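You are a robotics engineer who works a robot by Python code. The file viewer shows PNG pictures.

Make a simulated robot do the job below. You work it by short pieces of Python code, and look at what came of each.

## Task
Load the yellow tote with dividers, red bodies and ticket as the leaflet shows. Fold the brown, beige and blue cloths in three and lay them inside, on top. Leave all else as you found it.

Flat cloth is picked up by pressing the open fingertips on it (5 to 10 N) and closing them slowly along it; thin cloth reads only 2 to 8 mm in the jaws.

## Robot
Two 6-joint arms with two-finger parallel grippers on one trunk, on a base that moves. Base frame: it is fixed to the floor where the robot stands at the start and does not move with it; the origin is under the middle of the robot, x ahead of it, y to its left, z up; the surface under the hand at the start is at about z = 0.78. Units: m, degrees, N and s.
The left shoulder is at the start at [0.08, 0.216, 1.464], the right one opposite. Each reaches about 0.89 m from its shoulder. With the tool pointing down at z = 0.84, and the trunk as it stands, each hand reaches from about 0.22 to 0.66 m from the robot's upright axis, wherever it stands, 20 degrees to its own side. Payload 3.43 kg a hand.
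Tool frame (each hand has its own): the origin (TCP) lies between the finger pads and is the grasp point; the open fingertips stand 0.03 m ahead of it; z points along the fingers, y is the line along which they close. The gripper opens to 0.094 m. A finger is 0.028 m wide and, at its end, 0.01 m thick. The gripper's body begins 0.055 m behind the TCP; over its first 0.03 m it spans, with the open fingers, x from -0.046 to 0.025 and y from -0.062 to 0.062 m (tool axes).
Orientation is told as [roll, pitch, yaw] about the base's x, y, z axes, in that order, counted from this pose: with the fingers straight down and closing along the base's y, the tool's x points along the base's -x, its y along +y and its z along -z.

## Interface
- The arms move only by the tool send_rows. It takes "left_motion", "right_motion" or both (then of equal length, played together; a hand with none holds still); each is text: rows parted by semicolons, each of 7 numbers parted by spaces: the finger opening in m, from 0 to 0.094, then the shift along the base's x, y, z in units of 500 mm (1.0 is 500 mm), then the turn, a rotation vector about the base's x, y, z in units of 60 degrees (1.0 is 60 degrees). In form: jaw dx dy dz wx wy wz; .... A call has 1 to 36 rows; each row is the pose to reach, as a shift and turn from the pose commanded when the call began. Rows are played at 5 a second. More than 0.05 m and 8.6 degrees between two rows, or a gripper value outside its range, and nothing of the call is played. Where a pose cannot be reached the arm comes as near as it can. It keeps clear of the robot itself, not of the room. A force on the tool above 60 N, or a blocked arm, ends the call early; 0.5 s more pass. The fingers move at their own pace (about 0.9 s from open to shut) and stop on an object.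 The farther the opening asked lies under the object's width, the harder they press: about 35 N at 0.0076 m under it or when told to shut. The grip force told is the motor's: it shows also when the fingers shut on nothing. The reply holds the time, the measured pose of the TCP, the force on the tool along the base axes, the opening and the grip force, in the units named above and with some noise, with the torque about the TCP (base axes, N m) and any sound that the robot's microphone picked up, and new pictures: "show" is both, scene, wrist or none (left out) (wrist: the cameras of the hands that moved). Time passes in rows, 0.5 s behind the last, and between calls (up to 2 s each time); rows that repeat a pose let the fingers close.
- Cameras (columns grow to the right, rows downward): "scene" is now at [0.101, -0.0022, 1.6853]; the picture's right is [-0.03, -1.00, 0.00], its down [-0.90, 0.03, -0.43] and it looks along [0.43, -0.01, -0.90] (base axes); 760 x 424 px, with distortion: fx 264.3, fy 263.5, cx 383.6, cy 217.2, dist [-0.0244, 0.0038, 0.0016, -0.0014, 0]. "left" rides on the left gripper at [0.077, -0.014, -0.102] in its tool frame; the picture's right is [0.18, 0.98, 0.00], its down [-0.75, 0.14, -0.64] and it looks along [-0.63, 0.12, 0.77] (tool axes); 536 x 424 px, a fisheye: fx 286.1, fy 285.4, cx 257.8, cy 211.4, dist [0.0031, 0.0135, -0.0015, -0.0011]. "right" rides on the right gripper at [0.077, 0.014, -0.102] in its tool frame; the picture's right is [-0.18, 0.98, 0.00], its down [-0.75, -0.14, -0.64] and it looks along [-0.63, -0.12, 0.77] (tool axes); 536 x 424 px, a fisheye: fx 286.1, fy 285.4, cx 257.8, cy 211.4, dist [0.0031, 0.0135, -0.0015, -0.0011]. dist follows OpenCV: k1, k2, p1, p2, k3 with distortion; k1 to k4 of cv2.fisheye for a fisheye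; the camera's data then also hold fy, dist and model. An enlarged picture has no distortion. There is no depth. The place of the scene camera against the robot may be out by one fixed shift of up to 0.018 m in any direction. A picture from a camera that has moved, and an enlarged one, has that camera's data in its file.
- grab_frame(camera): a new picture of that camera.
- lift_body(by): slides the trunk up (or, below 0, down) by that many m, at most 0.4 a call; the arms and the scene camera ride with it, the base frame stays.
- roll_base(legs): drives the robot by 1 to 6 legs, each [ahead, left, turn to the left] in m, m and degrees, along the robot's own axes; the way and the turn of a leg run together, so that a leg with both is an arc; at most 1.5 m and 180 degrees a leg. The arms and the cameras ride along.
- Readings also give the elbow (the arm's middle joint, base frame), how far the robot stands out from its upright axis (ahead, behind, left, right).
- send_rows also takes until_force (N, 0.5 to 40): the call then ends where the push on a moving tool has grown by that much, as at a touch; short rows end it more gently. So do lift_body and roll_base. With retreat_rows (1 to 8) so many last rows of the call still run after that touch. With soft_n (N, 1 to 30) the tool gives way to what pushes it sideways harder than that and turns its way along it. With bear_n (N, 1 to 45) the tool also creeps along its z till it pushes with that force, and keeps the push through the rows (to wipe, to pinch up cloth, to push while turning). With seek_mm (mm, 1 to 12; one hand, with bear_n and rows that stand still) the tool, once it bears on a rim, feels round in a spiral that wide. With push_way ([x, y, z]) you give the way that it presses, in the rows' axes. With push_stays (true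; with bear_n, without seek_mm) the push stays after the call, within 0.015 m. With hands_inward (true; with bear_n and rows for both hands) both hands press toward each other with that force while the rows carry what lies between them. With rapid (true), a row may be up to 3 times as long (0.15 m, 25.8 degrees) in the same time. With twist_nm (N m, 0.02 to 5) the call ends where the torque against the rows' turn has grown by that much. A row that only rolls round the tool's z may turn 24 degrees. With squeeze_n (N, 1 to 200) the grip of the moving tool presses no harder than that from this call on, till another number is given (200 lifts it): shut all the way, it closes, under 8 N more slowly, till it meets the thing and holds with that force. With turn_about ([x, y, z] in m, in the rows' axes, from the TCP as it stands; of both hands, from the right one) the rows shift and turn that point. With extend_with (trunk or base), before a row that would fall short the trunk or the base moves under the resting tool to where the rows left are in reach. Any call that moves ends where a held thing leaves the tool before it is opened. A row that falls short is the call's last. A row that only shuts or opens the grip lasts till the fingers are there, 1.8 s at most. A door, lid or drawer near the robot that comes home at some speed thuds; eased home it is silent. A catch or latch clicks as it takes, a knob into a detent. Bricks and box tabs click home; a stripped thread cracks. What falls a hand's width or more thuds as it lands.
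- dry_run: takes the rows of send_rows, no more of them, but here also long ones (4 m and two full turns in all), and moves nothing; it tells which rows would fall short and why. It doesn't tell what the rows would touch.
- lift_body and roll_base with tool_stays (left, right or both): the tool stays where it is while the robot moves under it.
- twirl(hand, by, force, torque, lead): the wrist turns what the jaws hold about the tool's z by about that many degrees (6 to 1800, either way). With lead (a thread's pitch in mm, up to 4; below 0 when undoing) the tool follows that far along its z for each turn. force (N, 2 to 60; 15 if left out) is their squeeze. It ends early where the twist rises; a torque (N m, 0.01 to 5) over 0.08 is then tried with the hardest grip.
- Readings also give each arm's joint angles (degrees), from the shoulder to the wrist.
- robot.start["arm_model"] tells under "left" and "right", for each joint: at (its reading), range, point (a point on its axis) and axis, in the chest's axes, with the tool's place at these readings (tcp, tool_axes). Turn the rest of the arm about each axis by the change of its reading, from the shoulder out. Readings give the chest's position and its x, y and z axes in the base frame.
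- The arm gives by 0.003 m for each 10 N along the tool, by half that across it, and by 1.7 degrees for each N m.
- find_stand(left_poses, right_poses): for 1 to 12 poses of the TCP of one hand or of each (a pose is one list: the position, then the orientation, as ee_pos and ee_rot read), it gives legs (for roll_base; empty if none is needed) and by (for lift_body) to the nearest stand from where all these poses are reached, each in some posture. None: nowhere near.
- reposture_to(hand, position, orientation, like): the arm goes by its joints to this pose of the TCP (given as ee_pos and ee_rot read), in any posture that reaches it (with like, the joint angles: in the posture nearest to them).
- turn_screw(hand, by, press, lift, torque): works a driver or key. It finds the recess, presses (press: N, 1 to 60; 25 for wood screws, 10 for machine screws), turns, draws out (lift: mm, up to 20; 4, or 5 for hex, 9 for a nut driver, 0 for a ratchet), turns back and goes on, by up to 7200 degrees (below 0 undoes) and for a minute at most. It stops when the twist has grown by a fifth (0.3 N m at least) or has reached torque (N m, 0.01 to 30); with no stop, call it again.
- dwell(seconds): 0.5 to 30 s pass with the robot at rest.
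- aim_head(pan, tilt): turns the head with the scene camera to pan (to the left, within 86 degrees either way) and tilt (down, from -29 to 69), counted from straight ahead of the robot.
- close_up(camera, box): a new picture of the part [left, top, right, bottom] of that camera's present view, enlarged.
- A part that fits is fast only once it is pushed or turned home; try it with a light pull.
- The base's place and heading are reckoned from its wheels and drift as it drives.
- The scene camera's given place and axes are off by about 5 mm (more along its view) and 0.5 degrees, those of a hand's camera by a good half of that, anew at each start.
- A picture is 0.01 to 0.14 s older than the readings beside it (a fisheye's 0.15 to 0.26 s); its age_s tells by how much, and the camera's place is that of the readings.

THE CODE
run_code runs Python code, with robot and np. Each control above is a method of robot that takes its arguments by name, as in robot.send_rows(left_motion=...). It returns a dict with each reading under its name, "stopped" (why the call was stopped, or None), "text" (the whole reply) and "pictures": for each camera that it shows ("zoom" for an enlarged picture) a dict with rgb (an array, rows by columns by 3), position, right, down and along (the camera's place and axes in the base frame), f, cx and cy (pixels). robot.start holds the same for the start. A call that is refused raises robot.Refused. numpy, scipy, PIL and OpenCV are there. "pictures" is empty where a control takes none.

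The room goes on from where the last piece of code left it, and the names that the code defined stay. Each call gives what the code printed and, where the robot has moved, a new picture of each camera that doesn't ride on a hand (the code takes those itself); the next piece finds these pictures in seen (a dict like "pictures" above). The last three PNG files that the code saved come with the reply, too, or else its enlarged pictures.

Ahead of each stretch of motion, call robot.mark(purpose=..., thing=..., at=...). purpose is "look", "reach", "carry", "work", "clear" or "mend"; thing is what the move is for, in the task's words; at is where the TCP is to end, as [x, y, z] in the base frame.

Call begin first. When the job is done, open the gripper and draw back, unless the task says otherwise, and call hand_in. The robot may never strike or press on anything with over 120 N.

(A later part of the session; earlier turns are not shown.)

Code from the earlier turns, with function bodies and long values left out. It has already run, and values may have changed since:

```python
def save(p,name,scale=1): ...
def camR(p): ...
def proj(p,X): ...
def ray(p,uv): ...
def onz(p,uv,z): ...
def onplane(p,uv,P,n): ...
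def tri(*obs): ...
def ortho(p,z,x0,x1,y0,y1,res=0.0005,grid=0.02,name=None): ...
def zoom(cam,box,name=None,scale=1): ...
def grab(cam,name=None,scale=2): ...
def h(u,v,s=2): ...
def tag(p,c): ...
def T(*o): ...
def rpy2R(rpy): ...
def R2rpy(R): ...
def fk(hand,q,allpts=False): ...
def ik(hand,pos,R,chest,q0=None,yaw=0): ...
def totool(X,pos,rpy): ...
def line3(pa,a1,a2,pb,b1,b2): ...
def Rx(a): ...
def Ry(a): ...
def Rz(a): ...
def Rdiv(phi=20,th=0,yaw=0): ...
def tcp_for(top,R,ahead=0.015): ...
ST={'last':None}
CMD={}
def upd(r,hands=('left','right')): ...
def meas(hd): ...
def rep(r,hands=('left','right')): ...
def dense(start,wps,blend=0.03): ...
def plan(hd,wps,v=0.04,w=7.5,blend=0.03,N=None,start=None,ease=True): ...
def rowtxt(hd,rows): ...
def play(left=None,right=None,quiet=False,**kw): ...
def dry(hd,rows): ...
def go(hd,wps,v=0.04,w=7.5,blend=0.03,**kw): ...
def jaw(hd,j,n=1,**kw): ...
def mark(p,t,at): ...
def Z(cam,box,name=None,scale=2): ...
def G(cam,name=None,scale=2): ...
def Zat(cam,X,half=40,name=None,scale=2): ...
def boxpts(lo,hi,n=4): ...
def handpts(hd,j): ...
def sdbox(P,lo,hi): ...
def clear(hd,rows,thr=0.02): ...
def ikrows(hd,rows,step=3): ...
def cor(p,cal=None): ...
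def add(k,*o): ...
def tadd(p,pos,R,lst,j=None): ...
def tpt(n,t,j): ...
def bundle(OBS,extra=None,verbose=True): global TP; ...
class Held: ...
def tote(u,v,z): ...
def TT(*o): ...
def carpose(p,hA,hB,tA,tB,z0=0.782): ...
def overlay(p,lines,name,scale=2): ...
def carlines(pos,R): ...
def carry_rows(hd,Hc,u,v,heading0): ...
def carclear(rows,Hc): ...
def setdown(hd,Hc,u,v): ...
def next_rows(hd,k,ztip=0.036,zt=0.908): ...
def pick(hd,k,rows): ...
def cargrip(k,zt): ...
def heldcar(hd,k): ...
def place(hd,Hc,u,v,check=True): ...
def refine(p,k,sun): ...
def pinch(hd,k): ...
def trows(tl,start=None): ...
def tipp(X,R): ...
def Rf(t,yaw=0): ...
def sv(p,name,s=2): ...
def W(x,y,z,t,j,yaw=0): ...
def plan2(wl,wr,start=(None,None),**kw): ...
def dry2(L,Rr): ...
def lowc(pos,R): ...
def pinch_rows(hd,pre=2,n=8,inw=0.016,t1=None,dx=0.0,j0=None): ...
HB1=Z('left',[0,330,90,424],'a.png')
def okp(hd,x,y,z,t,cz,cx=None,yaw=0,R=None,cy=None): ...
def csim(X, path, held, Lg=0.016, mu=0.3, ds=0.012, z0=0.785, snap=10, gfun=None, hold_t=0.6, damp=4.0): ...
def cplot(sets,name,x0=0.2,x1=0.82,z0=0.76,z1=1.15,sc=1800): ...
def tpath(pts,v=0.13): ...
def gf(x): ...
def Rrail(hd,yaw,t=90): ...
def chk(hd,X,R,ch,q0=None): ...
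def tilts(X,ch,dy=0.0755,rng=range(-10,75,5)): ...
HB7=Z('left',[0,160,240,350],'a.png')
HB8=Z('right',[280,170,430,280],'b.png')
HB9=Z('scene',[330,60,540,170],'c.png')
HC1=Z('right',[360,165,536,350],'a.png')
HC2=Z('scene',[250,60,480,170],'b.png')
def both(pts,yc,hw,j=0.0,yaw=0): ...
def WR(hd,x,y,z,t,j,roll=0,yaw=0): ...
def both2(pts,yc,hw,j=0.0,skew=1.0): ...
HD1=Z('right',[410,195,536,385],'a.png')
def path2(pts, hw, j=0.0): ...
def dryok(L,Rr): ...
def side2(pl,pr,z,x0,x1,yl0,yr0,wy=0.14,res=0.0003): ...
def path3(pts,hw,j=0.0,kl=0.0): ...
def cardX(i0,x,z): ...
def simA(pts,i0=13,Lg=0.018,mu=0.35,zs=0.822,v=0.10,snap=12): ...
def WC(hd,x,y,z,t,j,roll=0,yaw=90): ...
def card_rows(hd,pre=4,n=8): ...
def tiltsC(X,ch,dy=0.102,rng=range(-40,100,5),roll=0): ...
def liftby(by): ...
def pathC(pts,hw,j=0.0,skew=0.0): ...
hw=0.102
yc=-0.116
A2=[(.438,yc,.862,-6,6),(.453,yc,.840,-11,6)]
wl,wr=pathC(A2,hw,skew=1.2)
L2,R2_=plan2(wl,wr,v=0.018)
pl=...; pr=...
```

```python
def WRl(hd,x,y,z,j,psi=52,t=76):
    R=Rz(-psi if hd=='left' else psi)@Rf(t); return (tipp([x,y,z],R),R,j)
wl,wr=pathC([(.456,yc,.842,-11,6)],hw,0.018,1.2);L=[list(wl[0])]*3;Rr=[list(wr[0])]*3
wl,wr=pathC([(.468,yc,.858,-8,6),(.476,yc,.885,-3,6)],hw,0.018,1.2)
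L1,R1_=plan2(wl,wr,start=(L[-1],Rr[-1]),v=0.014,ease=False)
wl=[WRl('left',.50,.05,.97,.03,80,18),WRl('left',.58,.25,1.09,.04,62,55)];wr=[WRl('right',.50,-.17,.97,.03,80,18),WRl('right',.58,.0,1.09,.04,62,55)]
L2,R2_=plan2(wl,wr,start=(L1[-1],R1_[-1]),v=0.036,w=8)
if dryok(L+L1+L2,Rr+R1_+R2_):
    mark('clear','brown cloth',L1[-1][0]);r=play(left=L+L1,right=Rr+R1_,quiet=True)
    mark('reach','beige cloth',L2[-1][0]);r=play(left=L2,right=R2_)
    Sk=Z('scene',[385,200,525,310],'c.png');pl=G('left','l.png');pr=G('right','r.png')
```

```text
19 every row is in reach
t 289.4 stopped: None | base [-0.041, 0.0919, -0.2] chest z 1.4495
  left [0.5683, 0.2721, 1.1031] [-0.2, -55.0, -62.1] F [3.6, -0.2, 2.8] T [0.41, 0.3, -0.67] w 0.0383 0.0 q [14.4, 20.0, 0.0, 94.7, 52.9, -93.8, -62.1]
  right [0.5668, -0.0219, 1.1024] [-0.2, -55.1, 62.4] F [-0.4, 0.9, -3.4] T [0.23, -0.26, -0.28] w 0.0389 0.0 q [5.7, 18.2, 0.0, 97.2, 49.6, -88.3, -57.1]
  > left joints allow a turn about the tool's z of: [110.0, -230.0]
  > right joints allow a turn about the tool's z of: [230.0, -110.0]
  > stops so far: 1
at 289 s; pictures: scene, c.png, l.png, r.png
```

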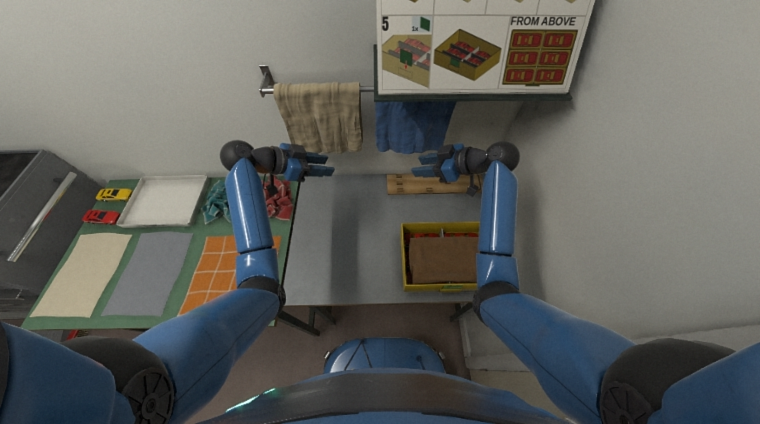

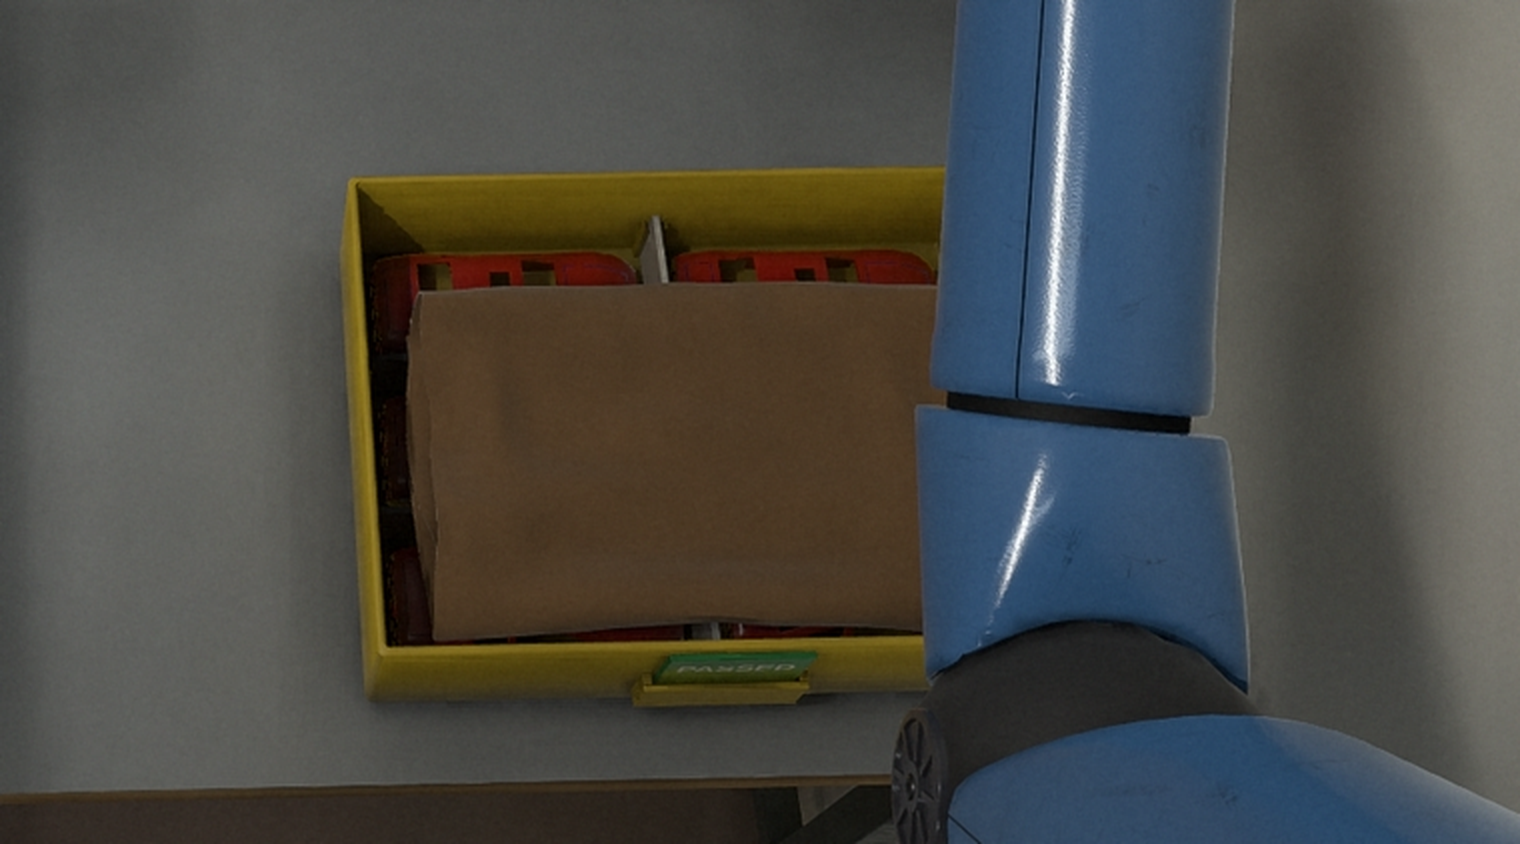

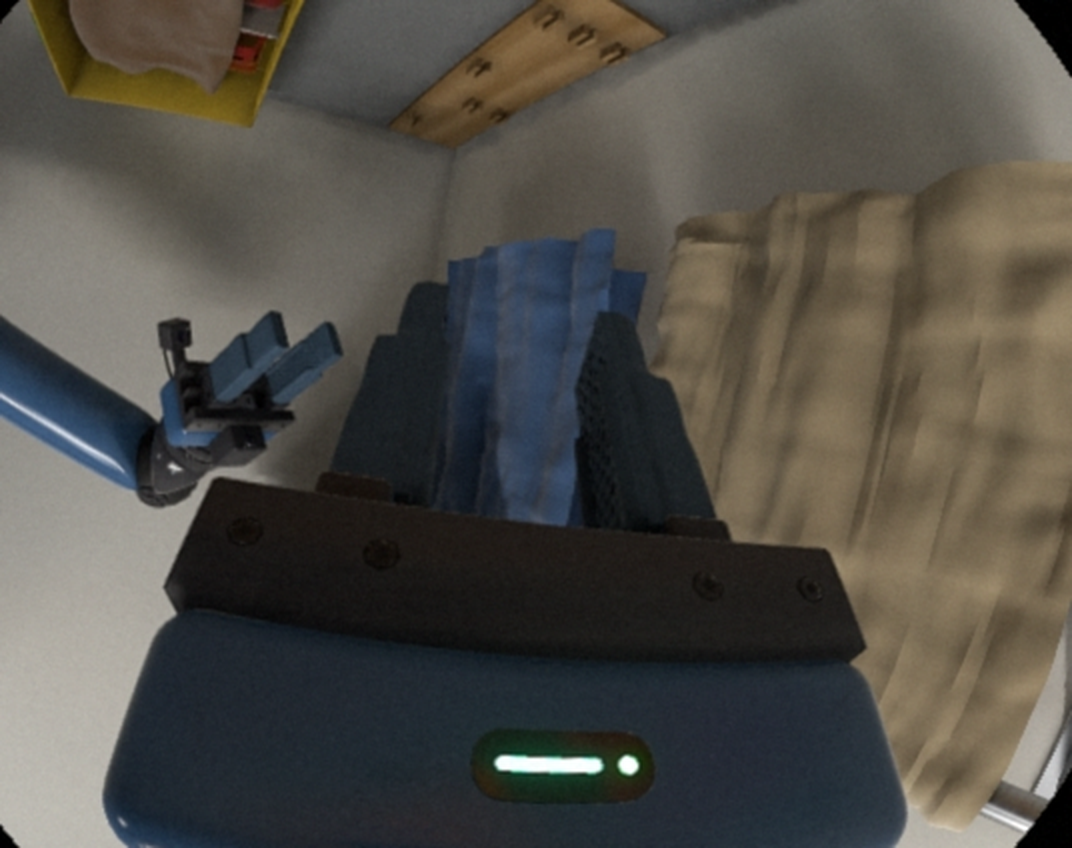

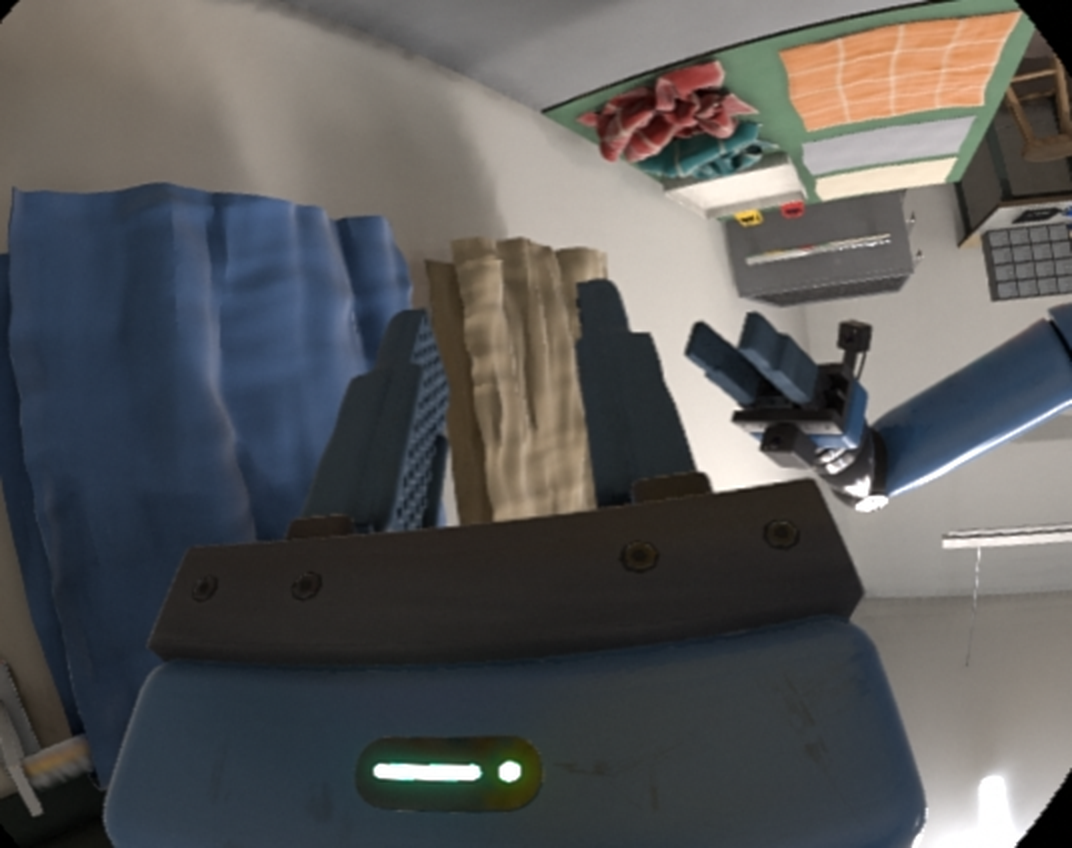

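```python
EL=G('left');ER=G('right')
print('beige front BR',TT((ER,452,241),(EL,677,228),(HD1,434,113)),'back',TT((ER,426,261),(HD1,427,131),(HC1,72,288)))
print('blue front BL',TT((EL,613,231),(ER,386,217)),'front BR',TT((EL,449,262),(ER,14,188),(HC2,1264,658)))
print([onz(cor(Sk),h(*q),0.833).round(3) for q in [(420,294),(434,640),(700,283),(700,618)]])
mark('reach','beige cloth',[0.665,0.435,1.015])
r=liftby(-0.09)
wl=[WRl('left',.63,.39,1.008,.04,55,70),WRl('left',.677,.415,1.008,.04)];wr=[WRl('right',.64,.09,1.015,.04,55,70),WRl('right',.686,.143,1.018,.04)]
L,Rr=plan2(wl,wr,v=0.03)
if dryok(L,Rr):
    r=play(left=L,right=Rr)
    pl=G('left','l.png');pr=G('right','r.png');Sk=Z('scene',[230,30,450,160],'c.png')
```

```text
beige front BR (array([0.7266, 0.1709, 1.0004]), [0.0011, 0.0027, 0.0016]) back (array([0.7508, 0.1689, 1.0108]), [0.0011, 0.0018, 0.0009])
blue front BL (array([0.7294, 0.1126, 0.9915]), [0.0009, 0.0009]) front BR (array([ 0.7197, -0.1009,  0.9958]), [0.002, 0.0012, 0.0021])
[array([0.47 , 0.001, 0.833]), array([0.31 , 0.004, 0.833]), array([ 0.475, -0.128,  0.833]), array([ 0.319, -0.109,  0.833])]
8 every row is in reach
t 293.1 stopped: None | base [-0.041, 0.0919, -0.2] chest z 1.3598
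  left [0.6586, 0.4389, 1.0106] [0.4, -76.0, -52.7] F [1.6, -0.2, 1.9] T [0.06, 0.04, -0.39] w 0.0383 0.0 q [30.5, 38.7, 0.0, 50.8, 75.9, -82.6, -88.8]
  right [0.6665, 0.1193, 1.0203] [-0.8, -75.7, 53.2] F [-1.8, 1.8, -3.8] T [0.28, -0.54, -0.39] w 0.0389 0.1 q [-9.8, 26.3, 0.0, 73.9, 60.8, -49.0, -62.6]
  > left joints allow a turn about the tool's z of: [80.0, -260.0]
  > right joints allow a turn about the tool's z of: [230.0, -110.0]
  > stops so far: 1
at 293 s; pictures: scene, l.png, r.png, c.png
```

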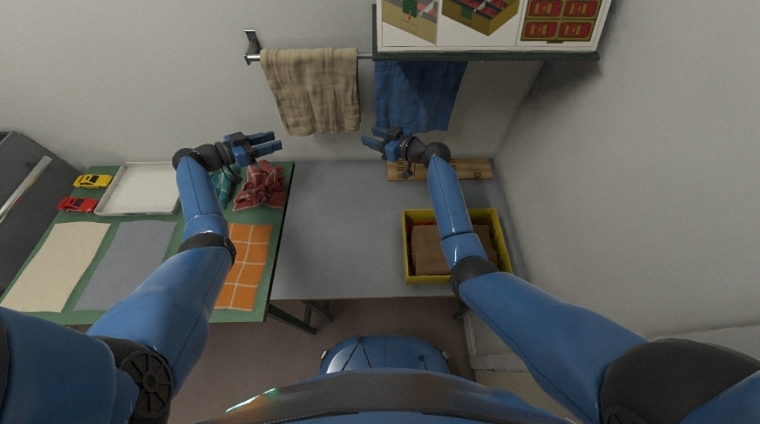

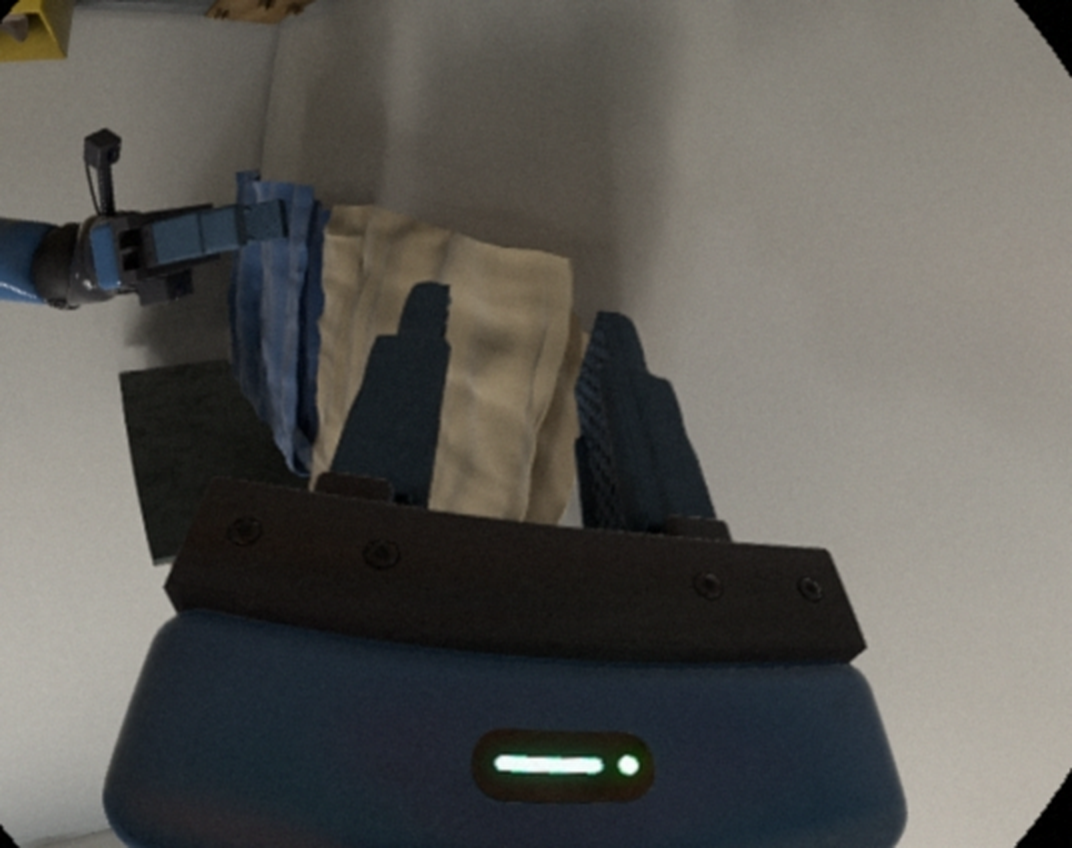

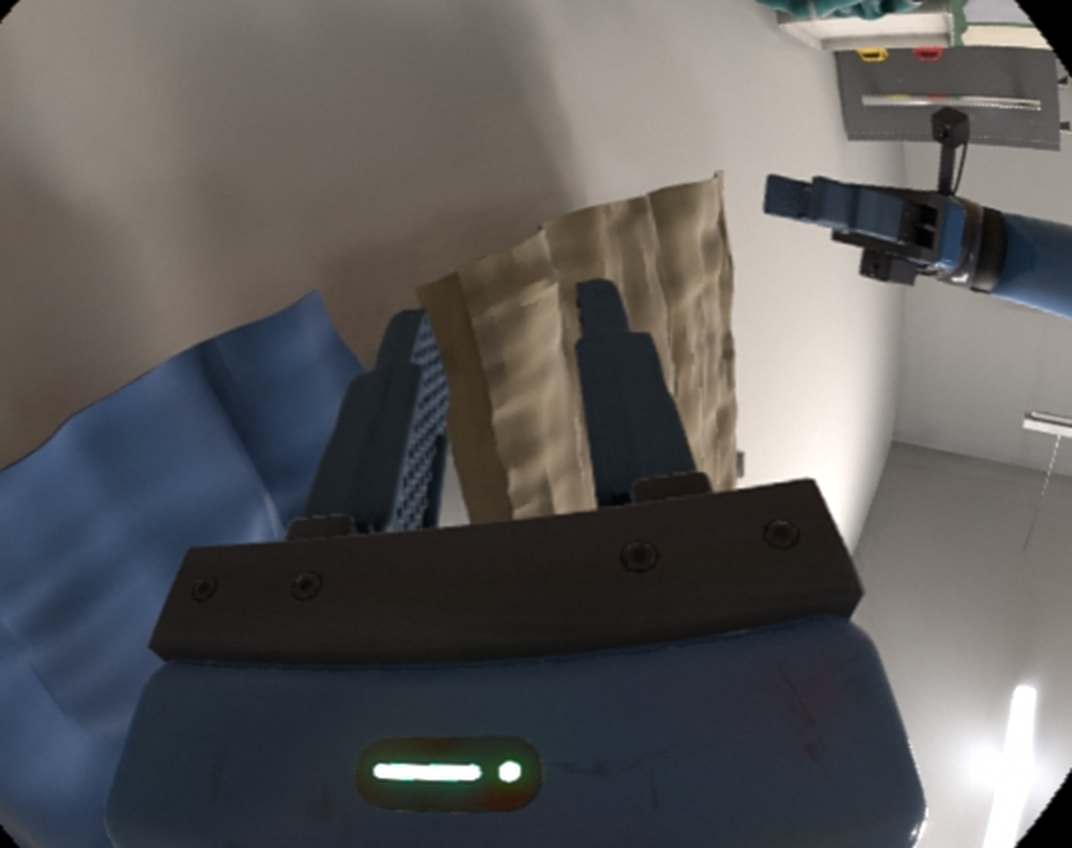

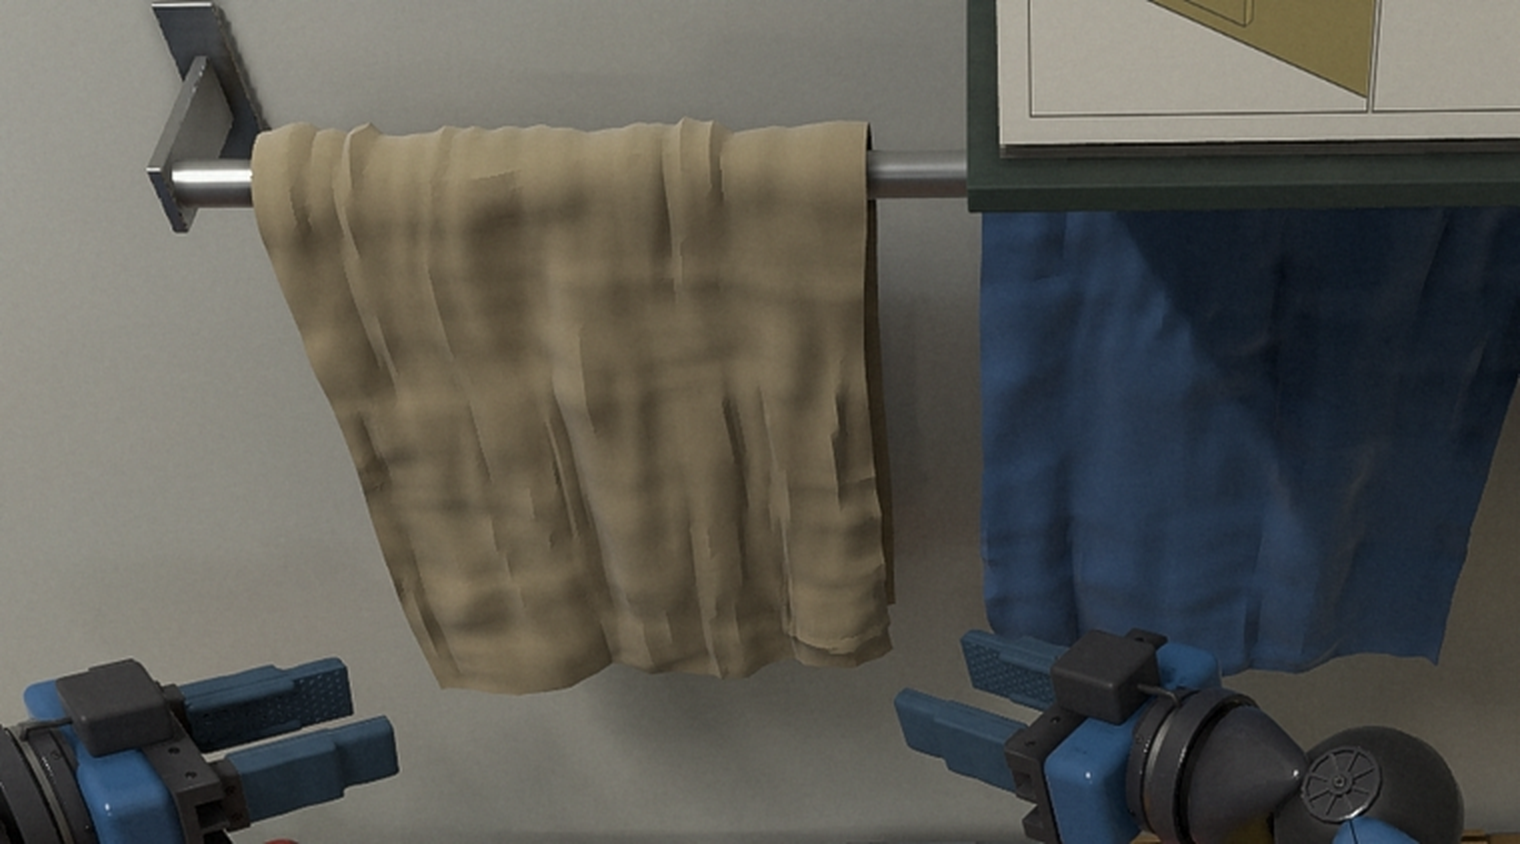

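```python
pl=G('left');pr=G('right')
za=Z('left',[245,115,325,205],'a.png');zb=Z('right',[190,115,270,205],'b.png')
print('front BL',TT((pl,569,260),(pr,720,172),(Sk,442,687)))
print('front BR',TT((pr,456,272),(pl,331,208),(Sk,891,650)))
print('back BR',TT((pr,416,288),(Sk,894,602),(ER,426,261)))
c=cor(pl);d=ray(c,h(583,333));o=c['position'];print('back BL ray',[(o+d*(x-o[0])/d[0]).round(3) for x in (0.72,0.73,0.74,0.75)])
for q in ((570,320),(550,400),(530,490)):
    d=ray(c,h(*q));print('front edge',q,[(o+d*(y-o[1])/d[1]).round(3) for y in (0.385,0.392)])
for q in ((578,380),(575,450),(562,520)):
    d=ray(c,h(*q));print('back edge',q,[(o+d*(y-o[1])/d[1]).round(3) for y in (0.375,0.385,0.392)])
```

```text
front BL (array([0.7148, 0.3928, 0.9867]), [0.0019, 0.0025, 0.0008])
front BR (array([0.7243, 0.1666, 1.0004]), [0.0015, 0.0006, 0.0014])
back BR (array([0.7501, 0.1672, 1.0082]), [0.0014, 0.0008, 0.0019])
back BL ray [array([0.72 , 0.402, 1.009]), array([0.73 , 0.394, 1.012]), array([0.74 , 0.385, 1.016]), array([0.75 , 0.377, 1.019])]
front edge (570, 320) [array([0.731, 0.385, 1.01 ]), array([0.723, 0.392, 1.007])]
front edge (550, 400) [array([0.73 , 0.385, 1.044]), array([0.722, 0.392, 1.04 ])]
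front edge (530, 490) [array([0.73 , 0.385, 1.088]), array([0.722, 0.392, 1.081])]
back edge (578, 380) [array([0.756, 0.375, 1.043]), array([0.744, 0.385, 1.037]), array([0.736, 0.392, 1.033])]
back edge (575, 450) [array([0.767, 0.375, 1.081]), array([0.754, 0.385, 1.073]), array([0.745, 0.392, 1.067])]
back edge (562, 520) [array([0.771, 0.375, 1.124]), array([0.758, 0.385, 1.113]), array([0.749, 0.392, 1.106])]
at 293 s; pictures: a.png, b.png
```

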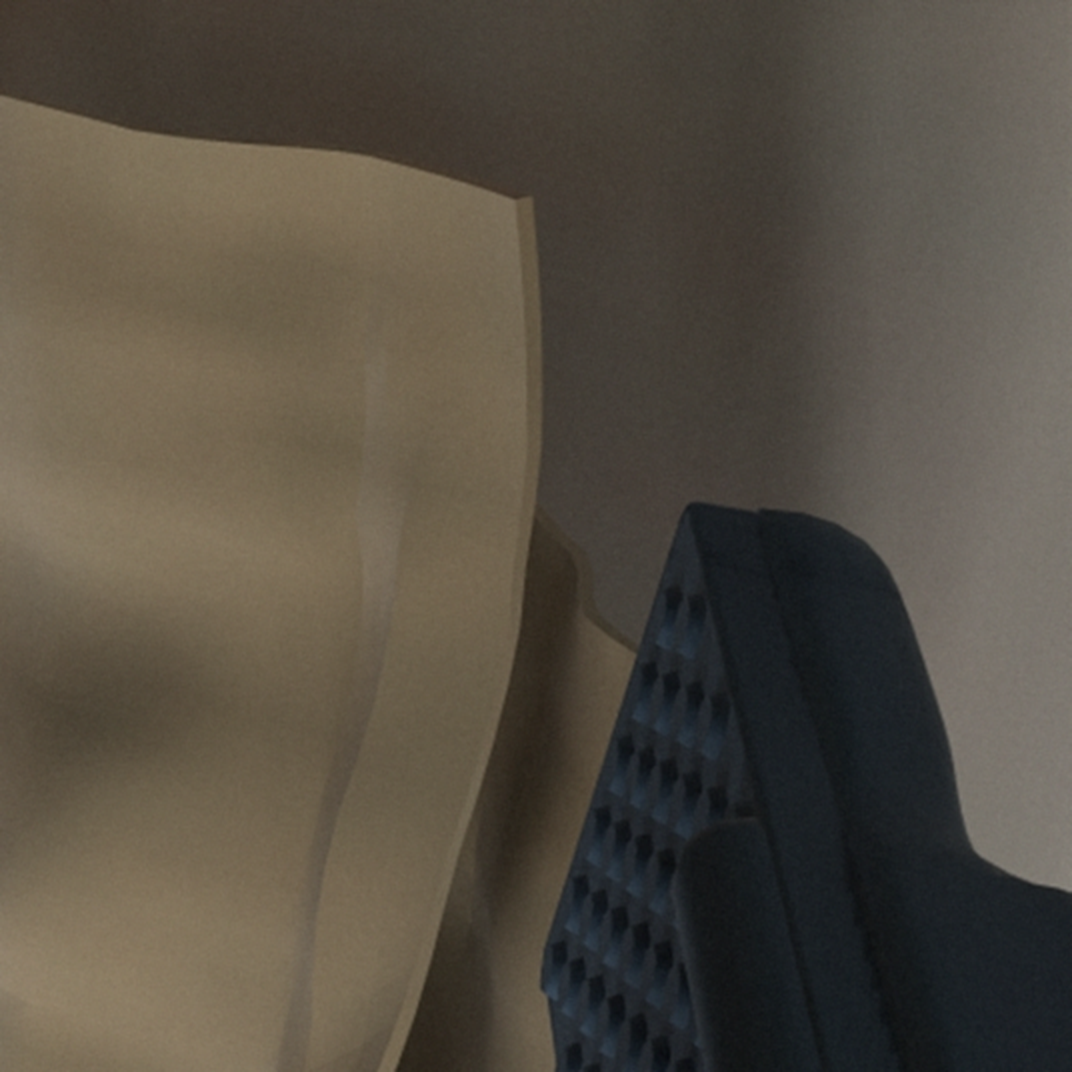

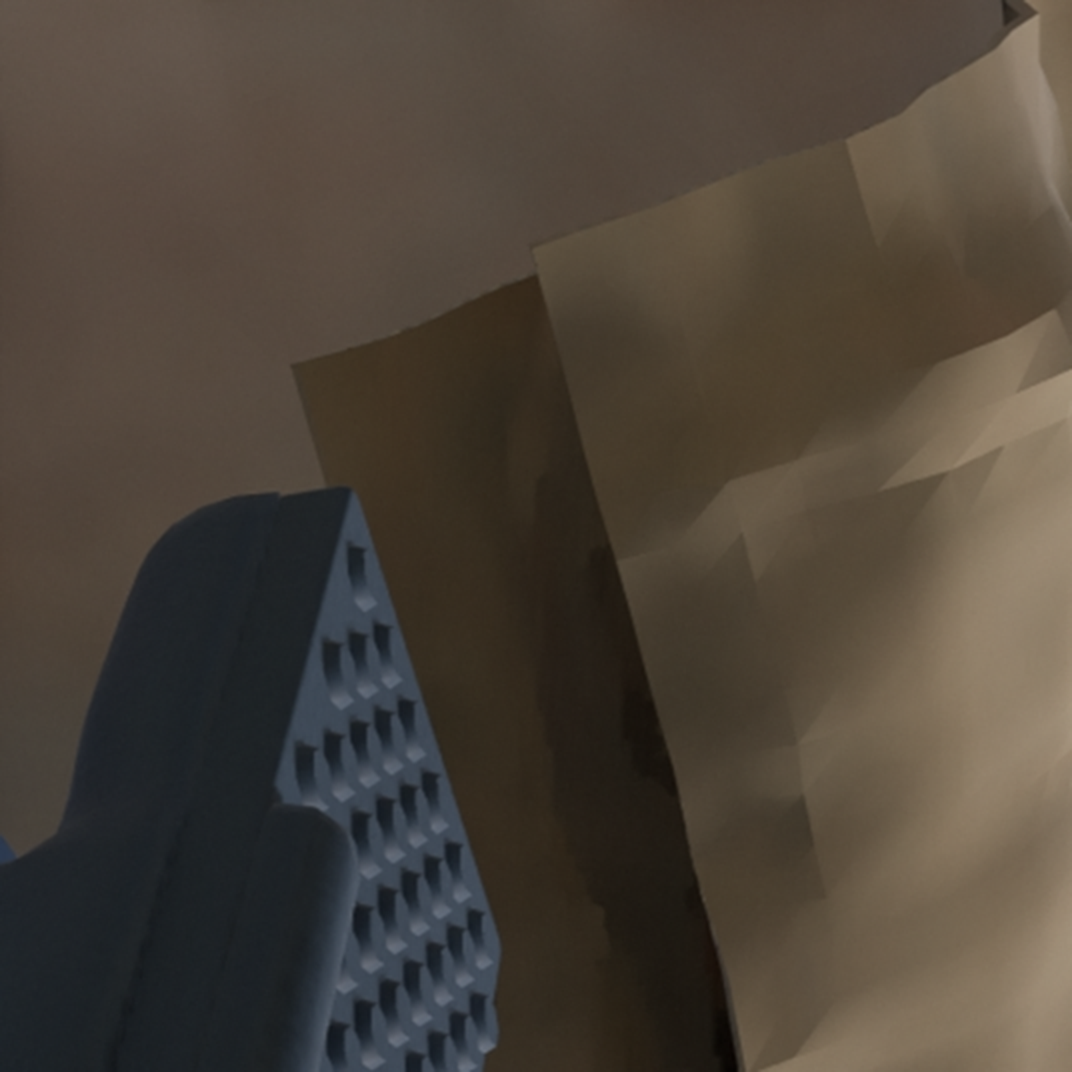

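```python
wl=[WRl('left',.713,.382,1.003,.04),WRl('left',.7285,.361,1.003,.04)];wr=[WRl('right',.718,.1786,1.016,.04),WRl('right',.7335,.198,1.016,.04)]
L,Rr=plan2(wl,wr,v=0.014,blend=0.005)
if dryok(L,Rr):
    mark('reach','beige cloth',L[-1][0])
    r=play(left=L,right=Rr)
    za=Z('left',[180,90,350,230],'a.png');zb=Z('right',[170,90,340,230],'b.png');Sk=Z('scene',[260,90,400,170],'c.png')
```

```text
7 every row is in reach
t 294.8 stopped: None | base [-0.041, 0.0919, -0.2] chest z 1.3598
  left [0.7107, 0.3844, 1.0053] [0.6, -75.9, -52.9] F [2.1, -1.6, 3.1] T [0.45, 0.21, -0.32] w 0.0383 0.1 q [23.4, 45.5, 0.0, 37.3, 77.4, -74.1, -93.8]
  right [0.7147, 0.1743, 1.0182] [-1.0, -75.7, 53.4] F [-1.9, 0.8, -4.0] T [0.36, -0.4, -0.47] w 0.0389 0.1 q [-14.5, 38.0, 0.0, 53.5, 66.0, -41.0, -70.6]
  > left joints allow a turn about the tool's z of: [70.0, -260.0]
  > right joints allow a turn about the tool's z of: [240.0, -100.0]
  > stops so far: 1
at 295 s; pictures: scene, a.png, b.png, c.png
```

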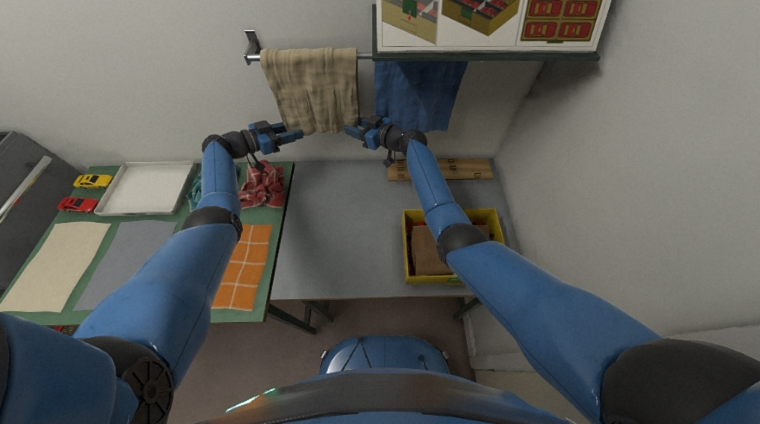

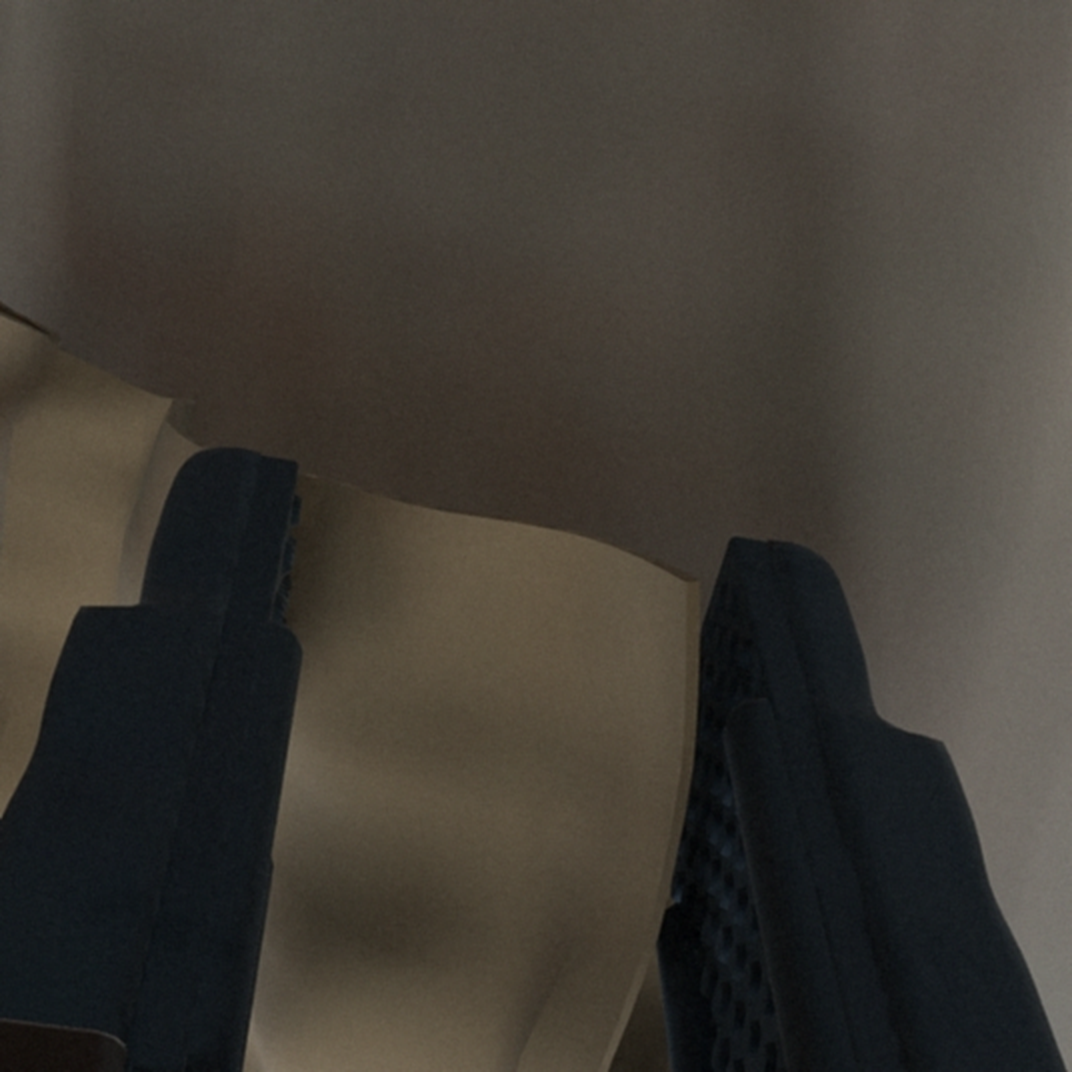

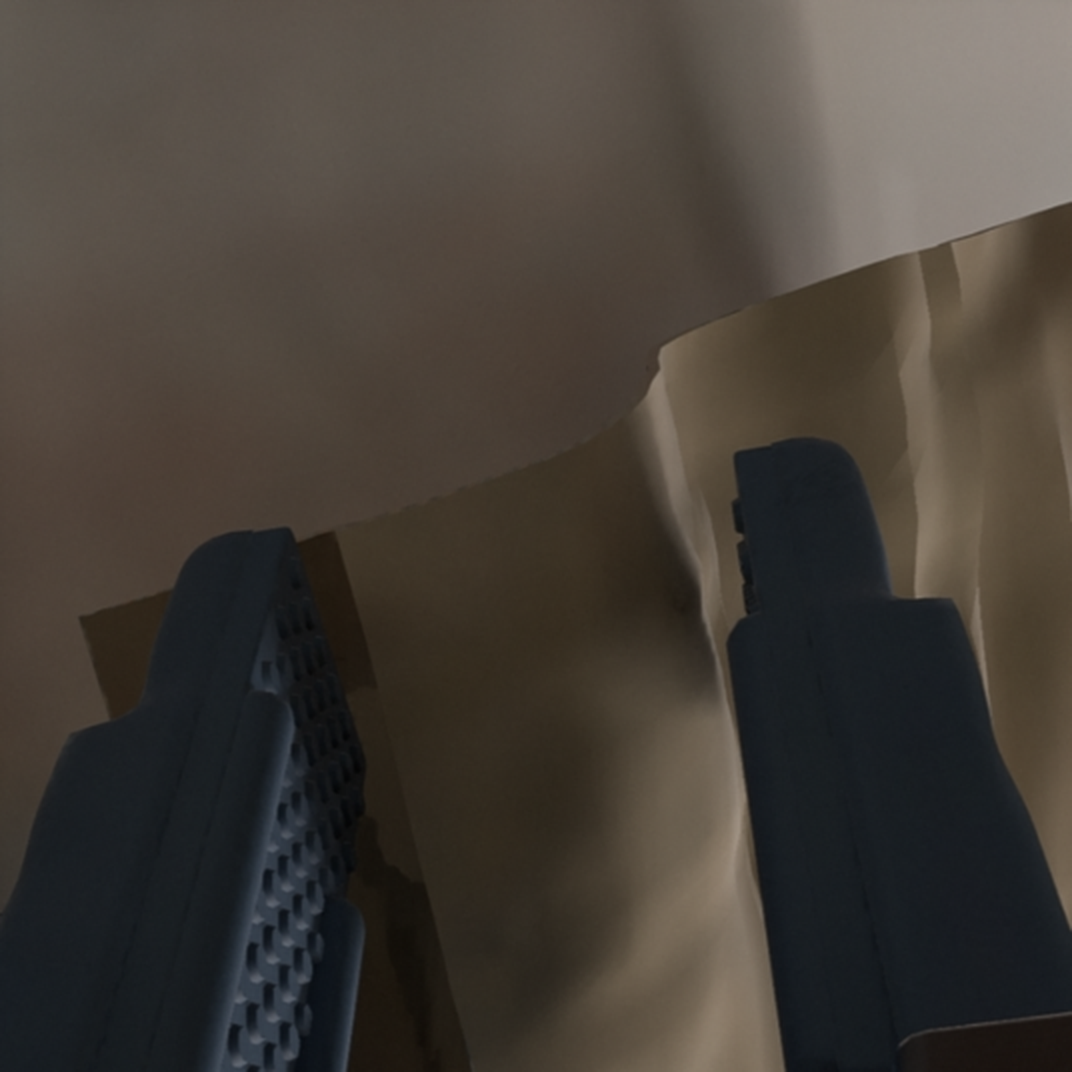

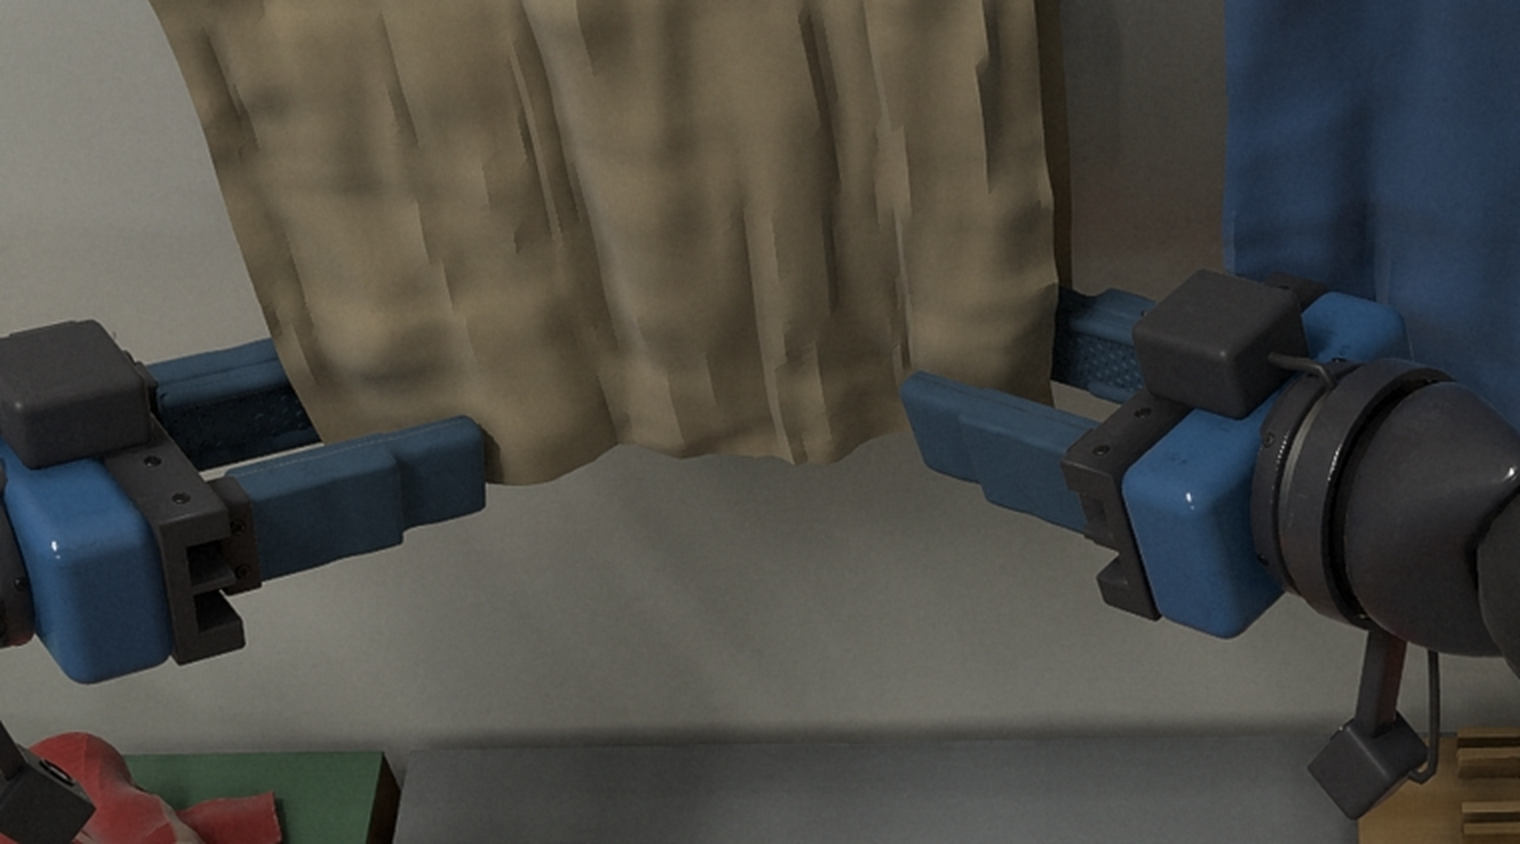

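```python
upd(ST['last'])
print(CMD)
ps=G('scene','s.png'); pl=G('left','l.png'); pr=G('right','r.png')
```

```text
{'left': [array([0.7107, 0.3844, 1.0053]), array([[-0.147 ,  0.7914,  0.5934],
       [ 0.1943,  0.6113, -0.7672],
       [-0.9699,  0.0026, -0.2436]]), 0.04], 'right': [array([0.7147, 0.1743, 1.0182]), array([[-0.1473, -0.7926,  0.5917],
       [-0.1983,  0.6097,  0.7674],
       [-0.969 , -0.0043, -0.247 ]]), 0.04]}
at 295 s; pictures: s.png, l.png, r.png
```

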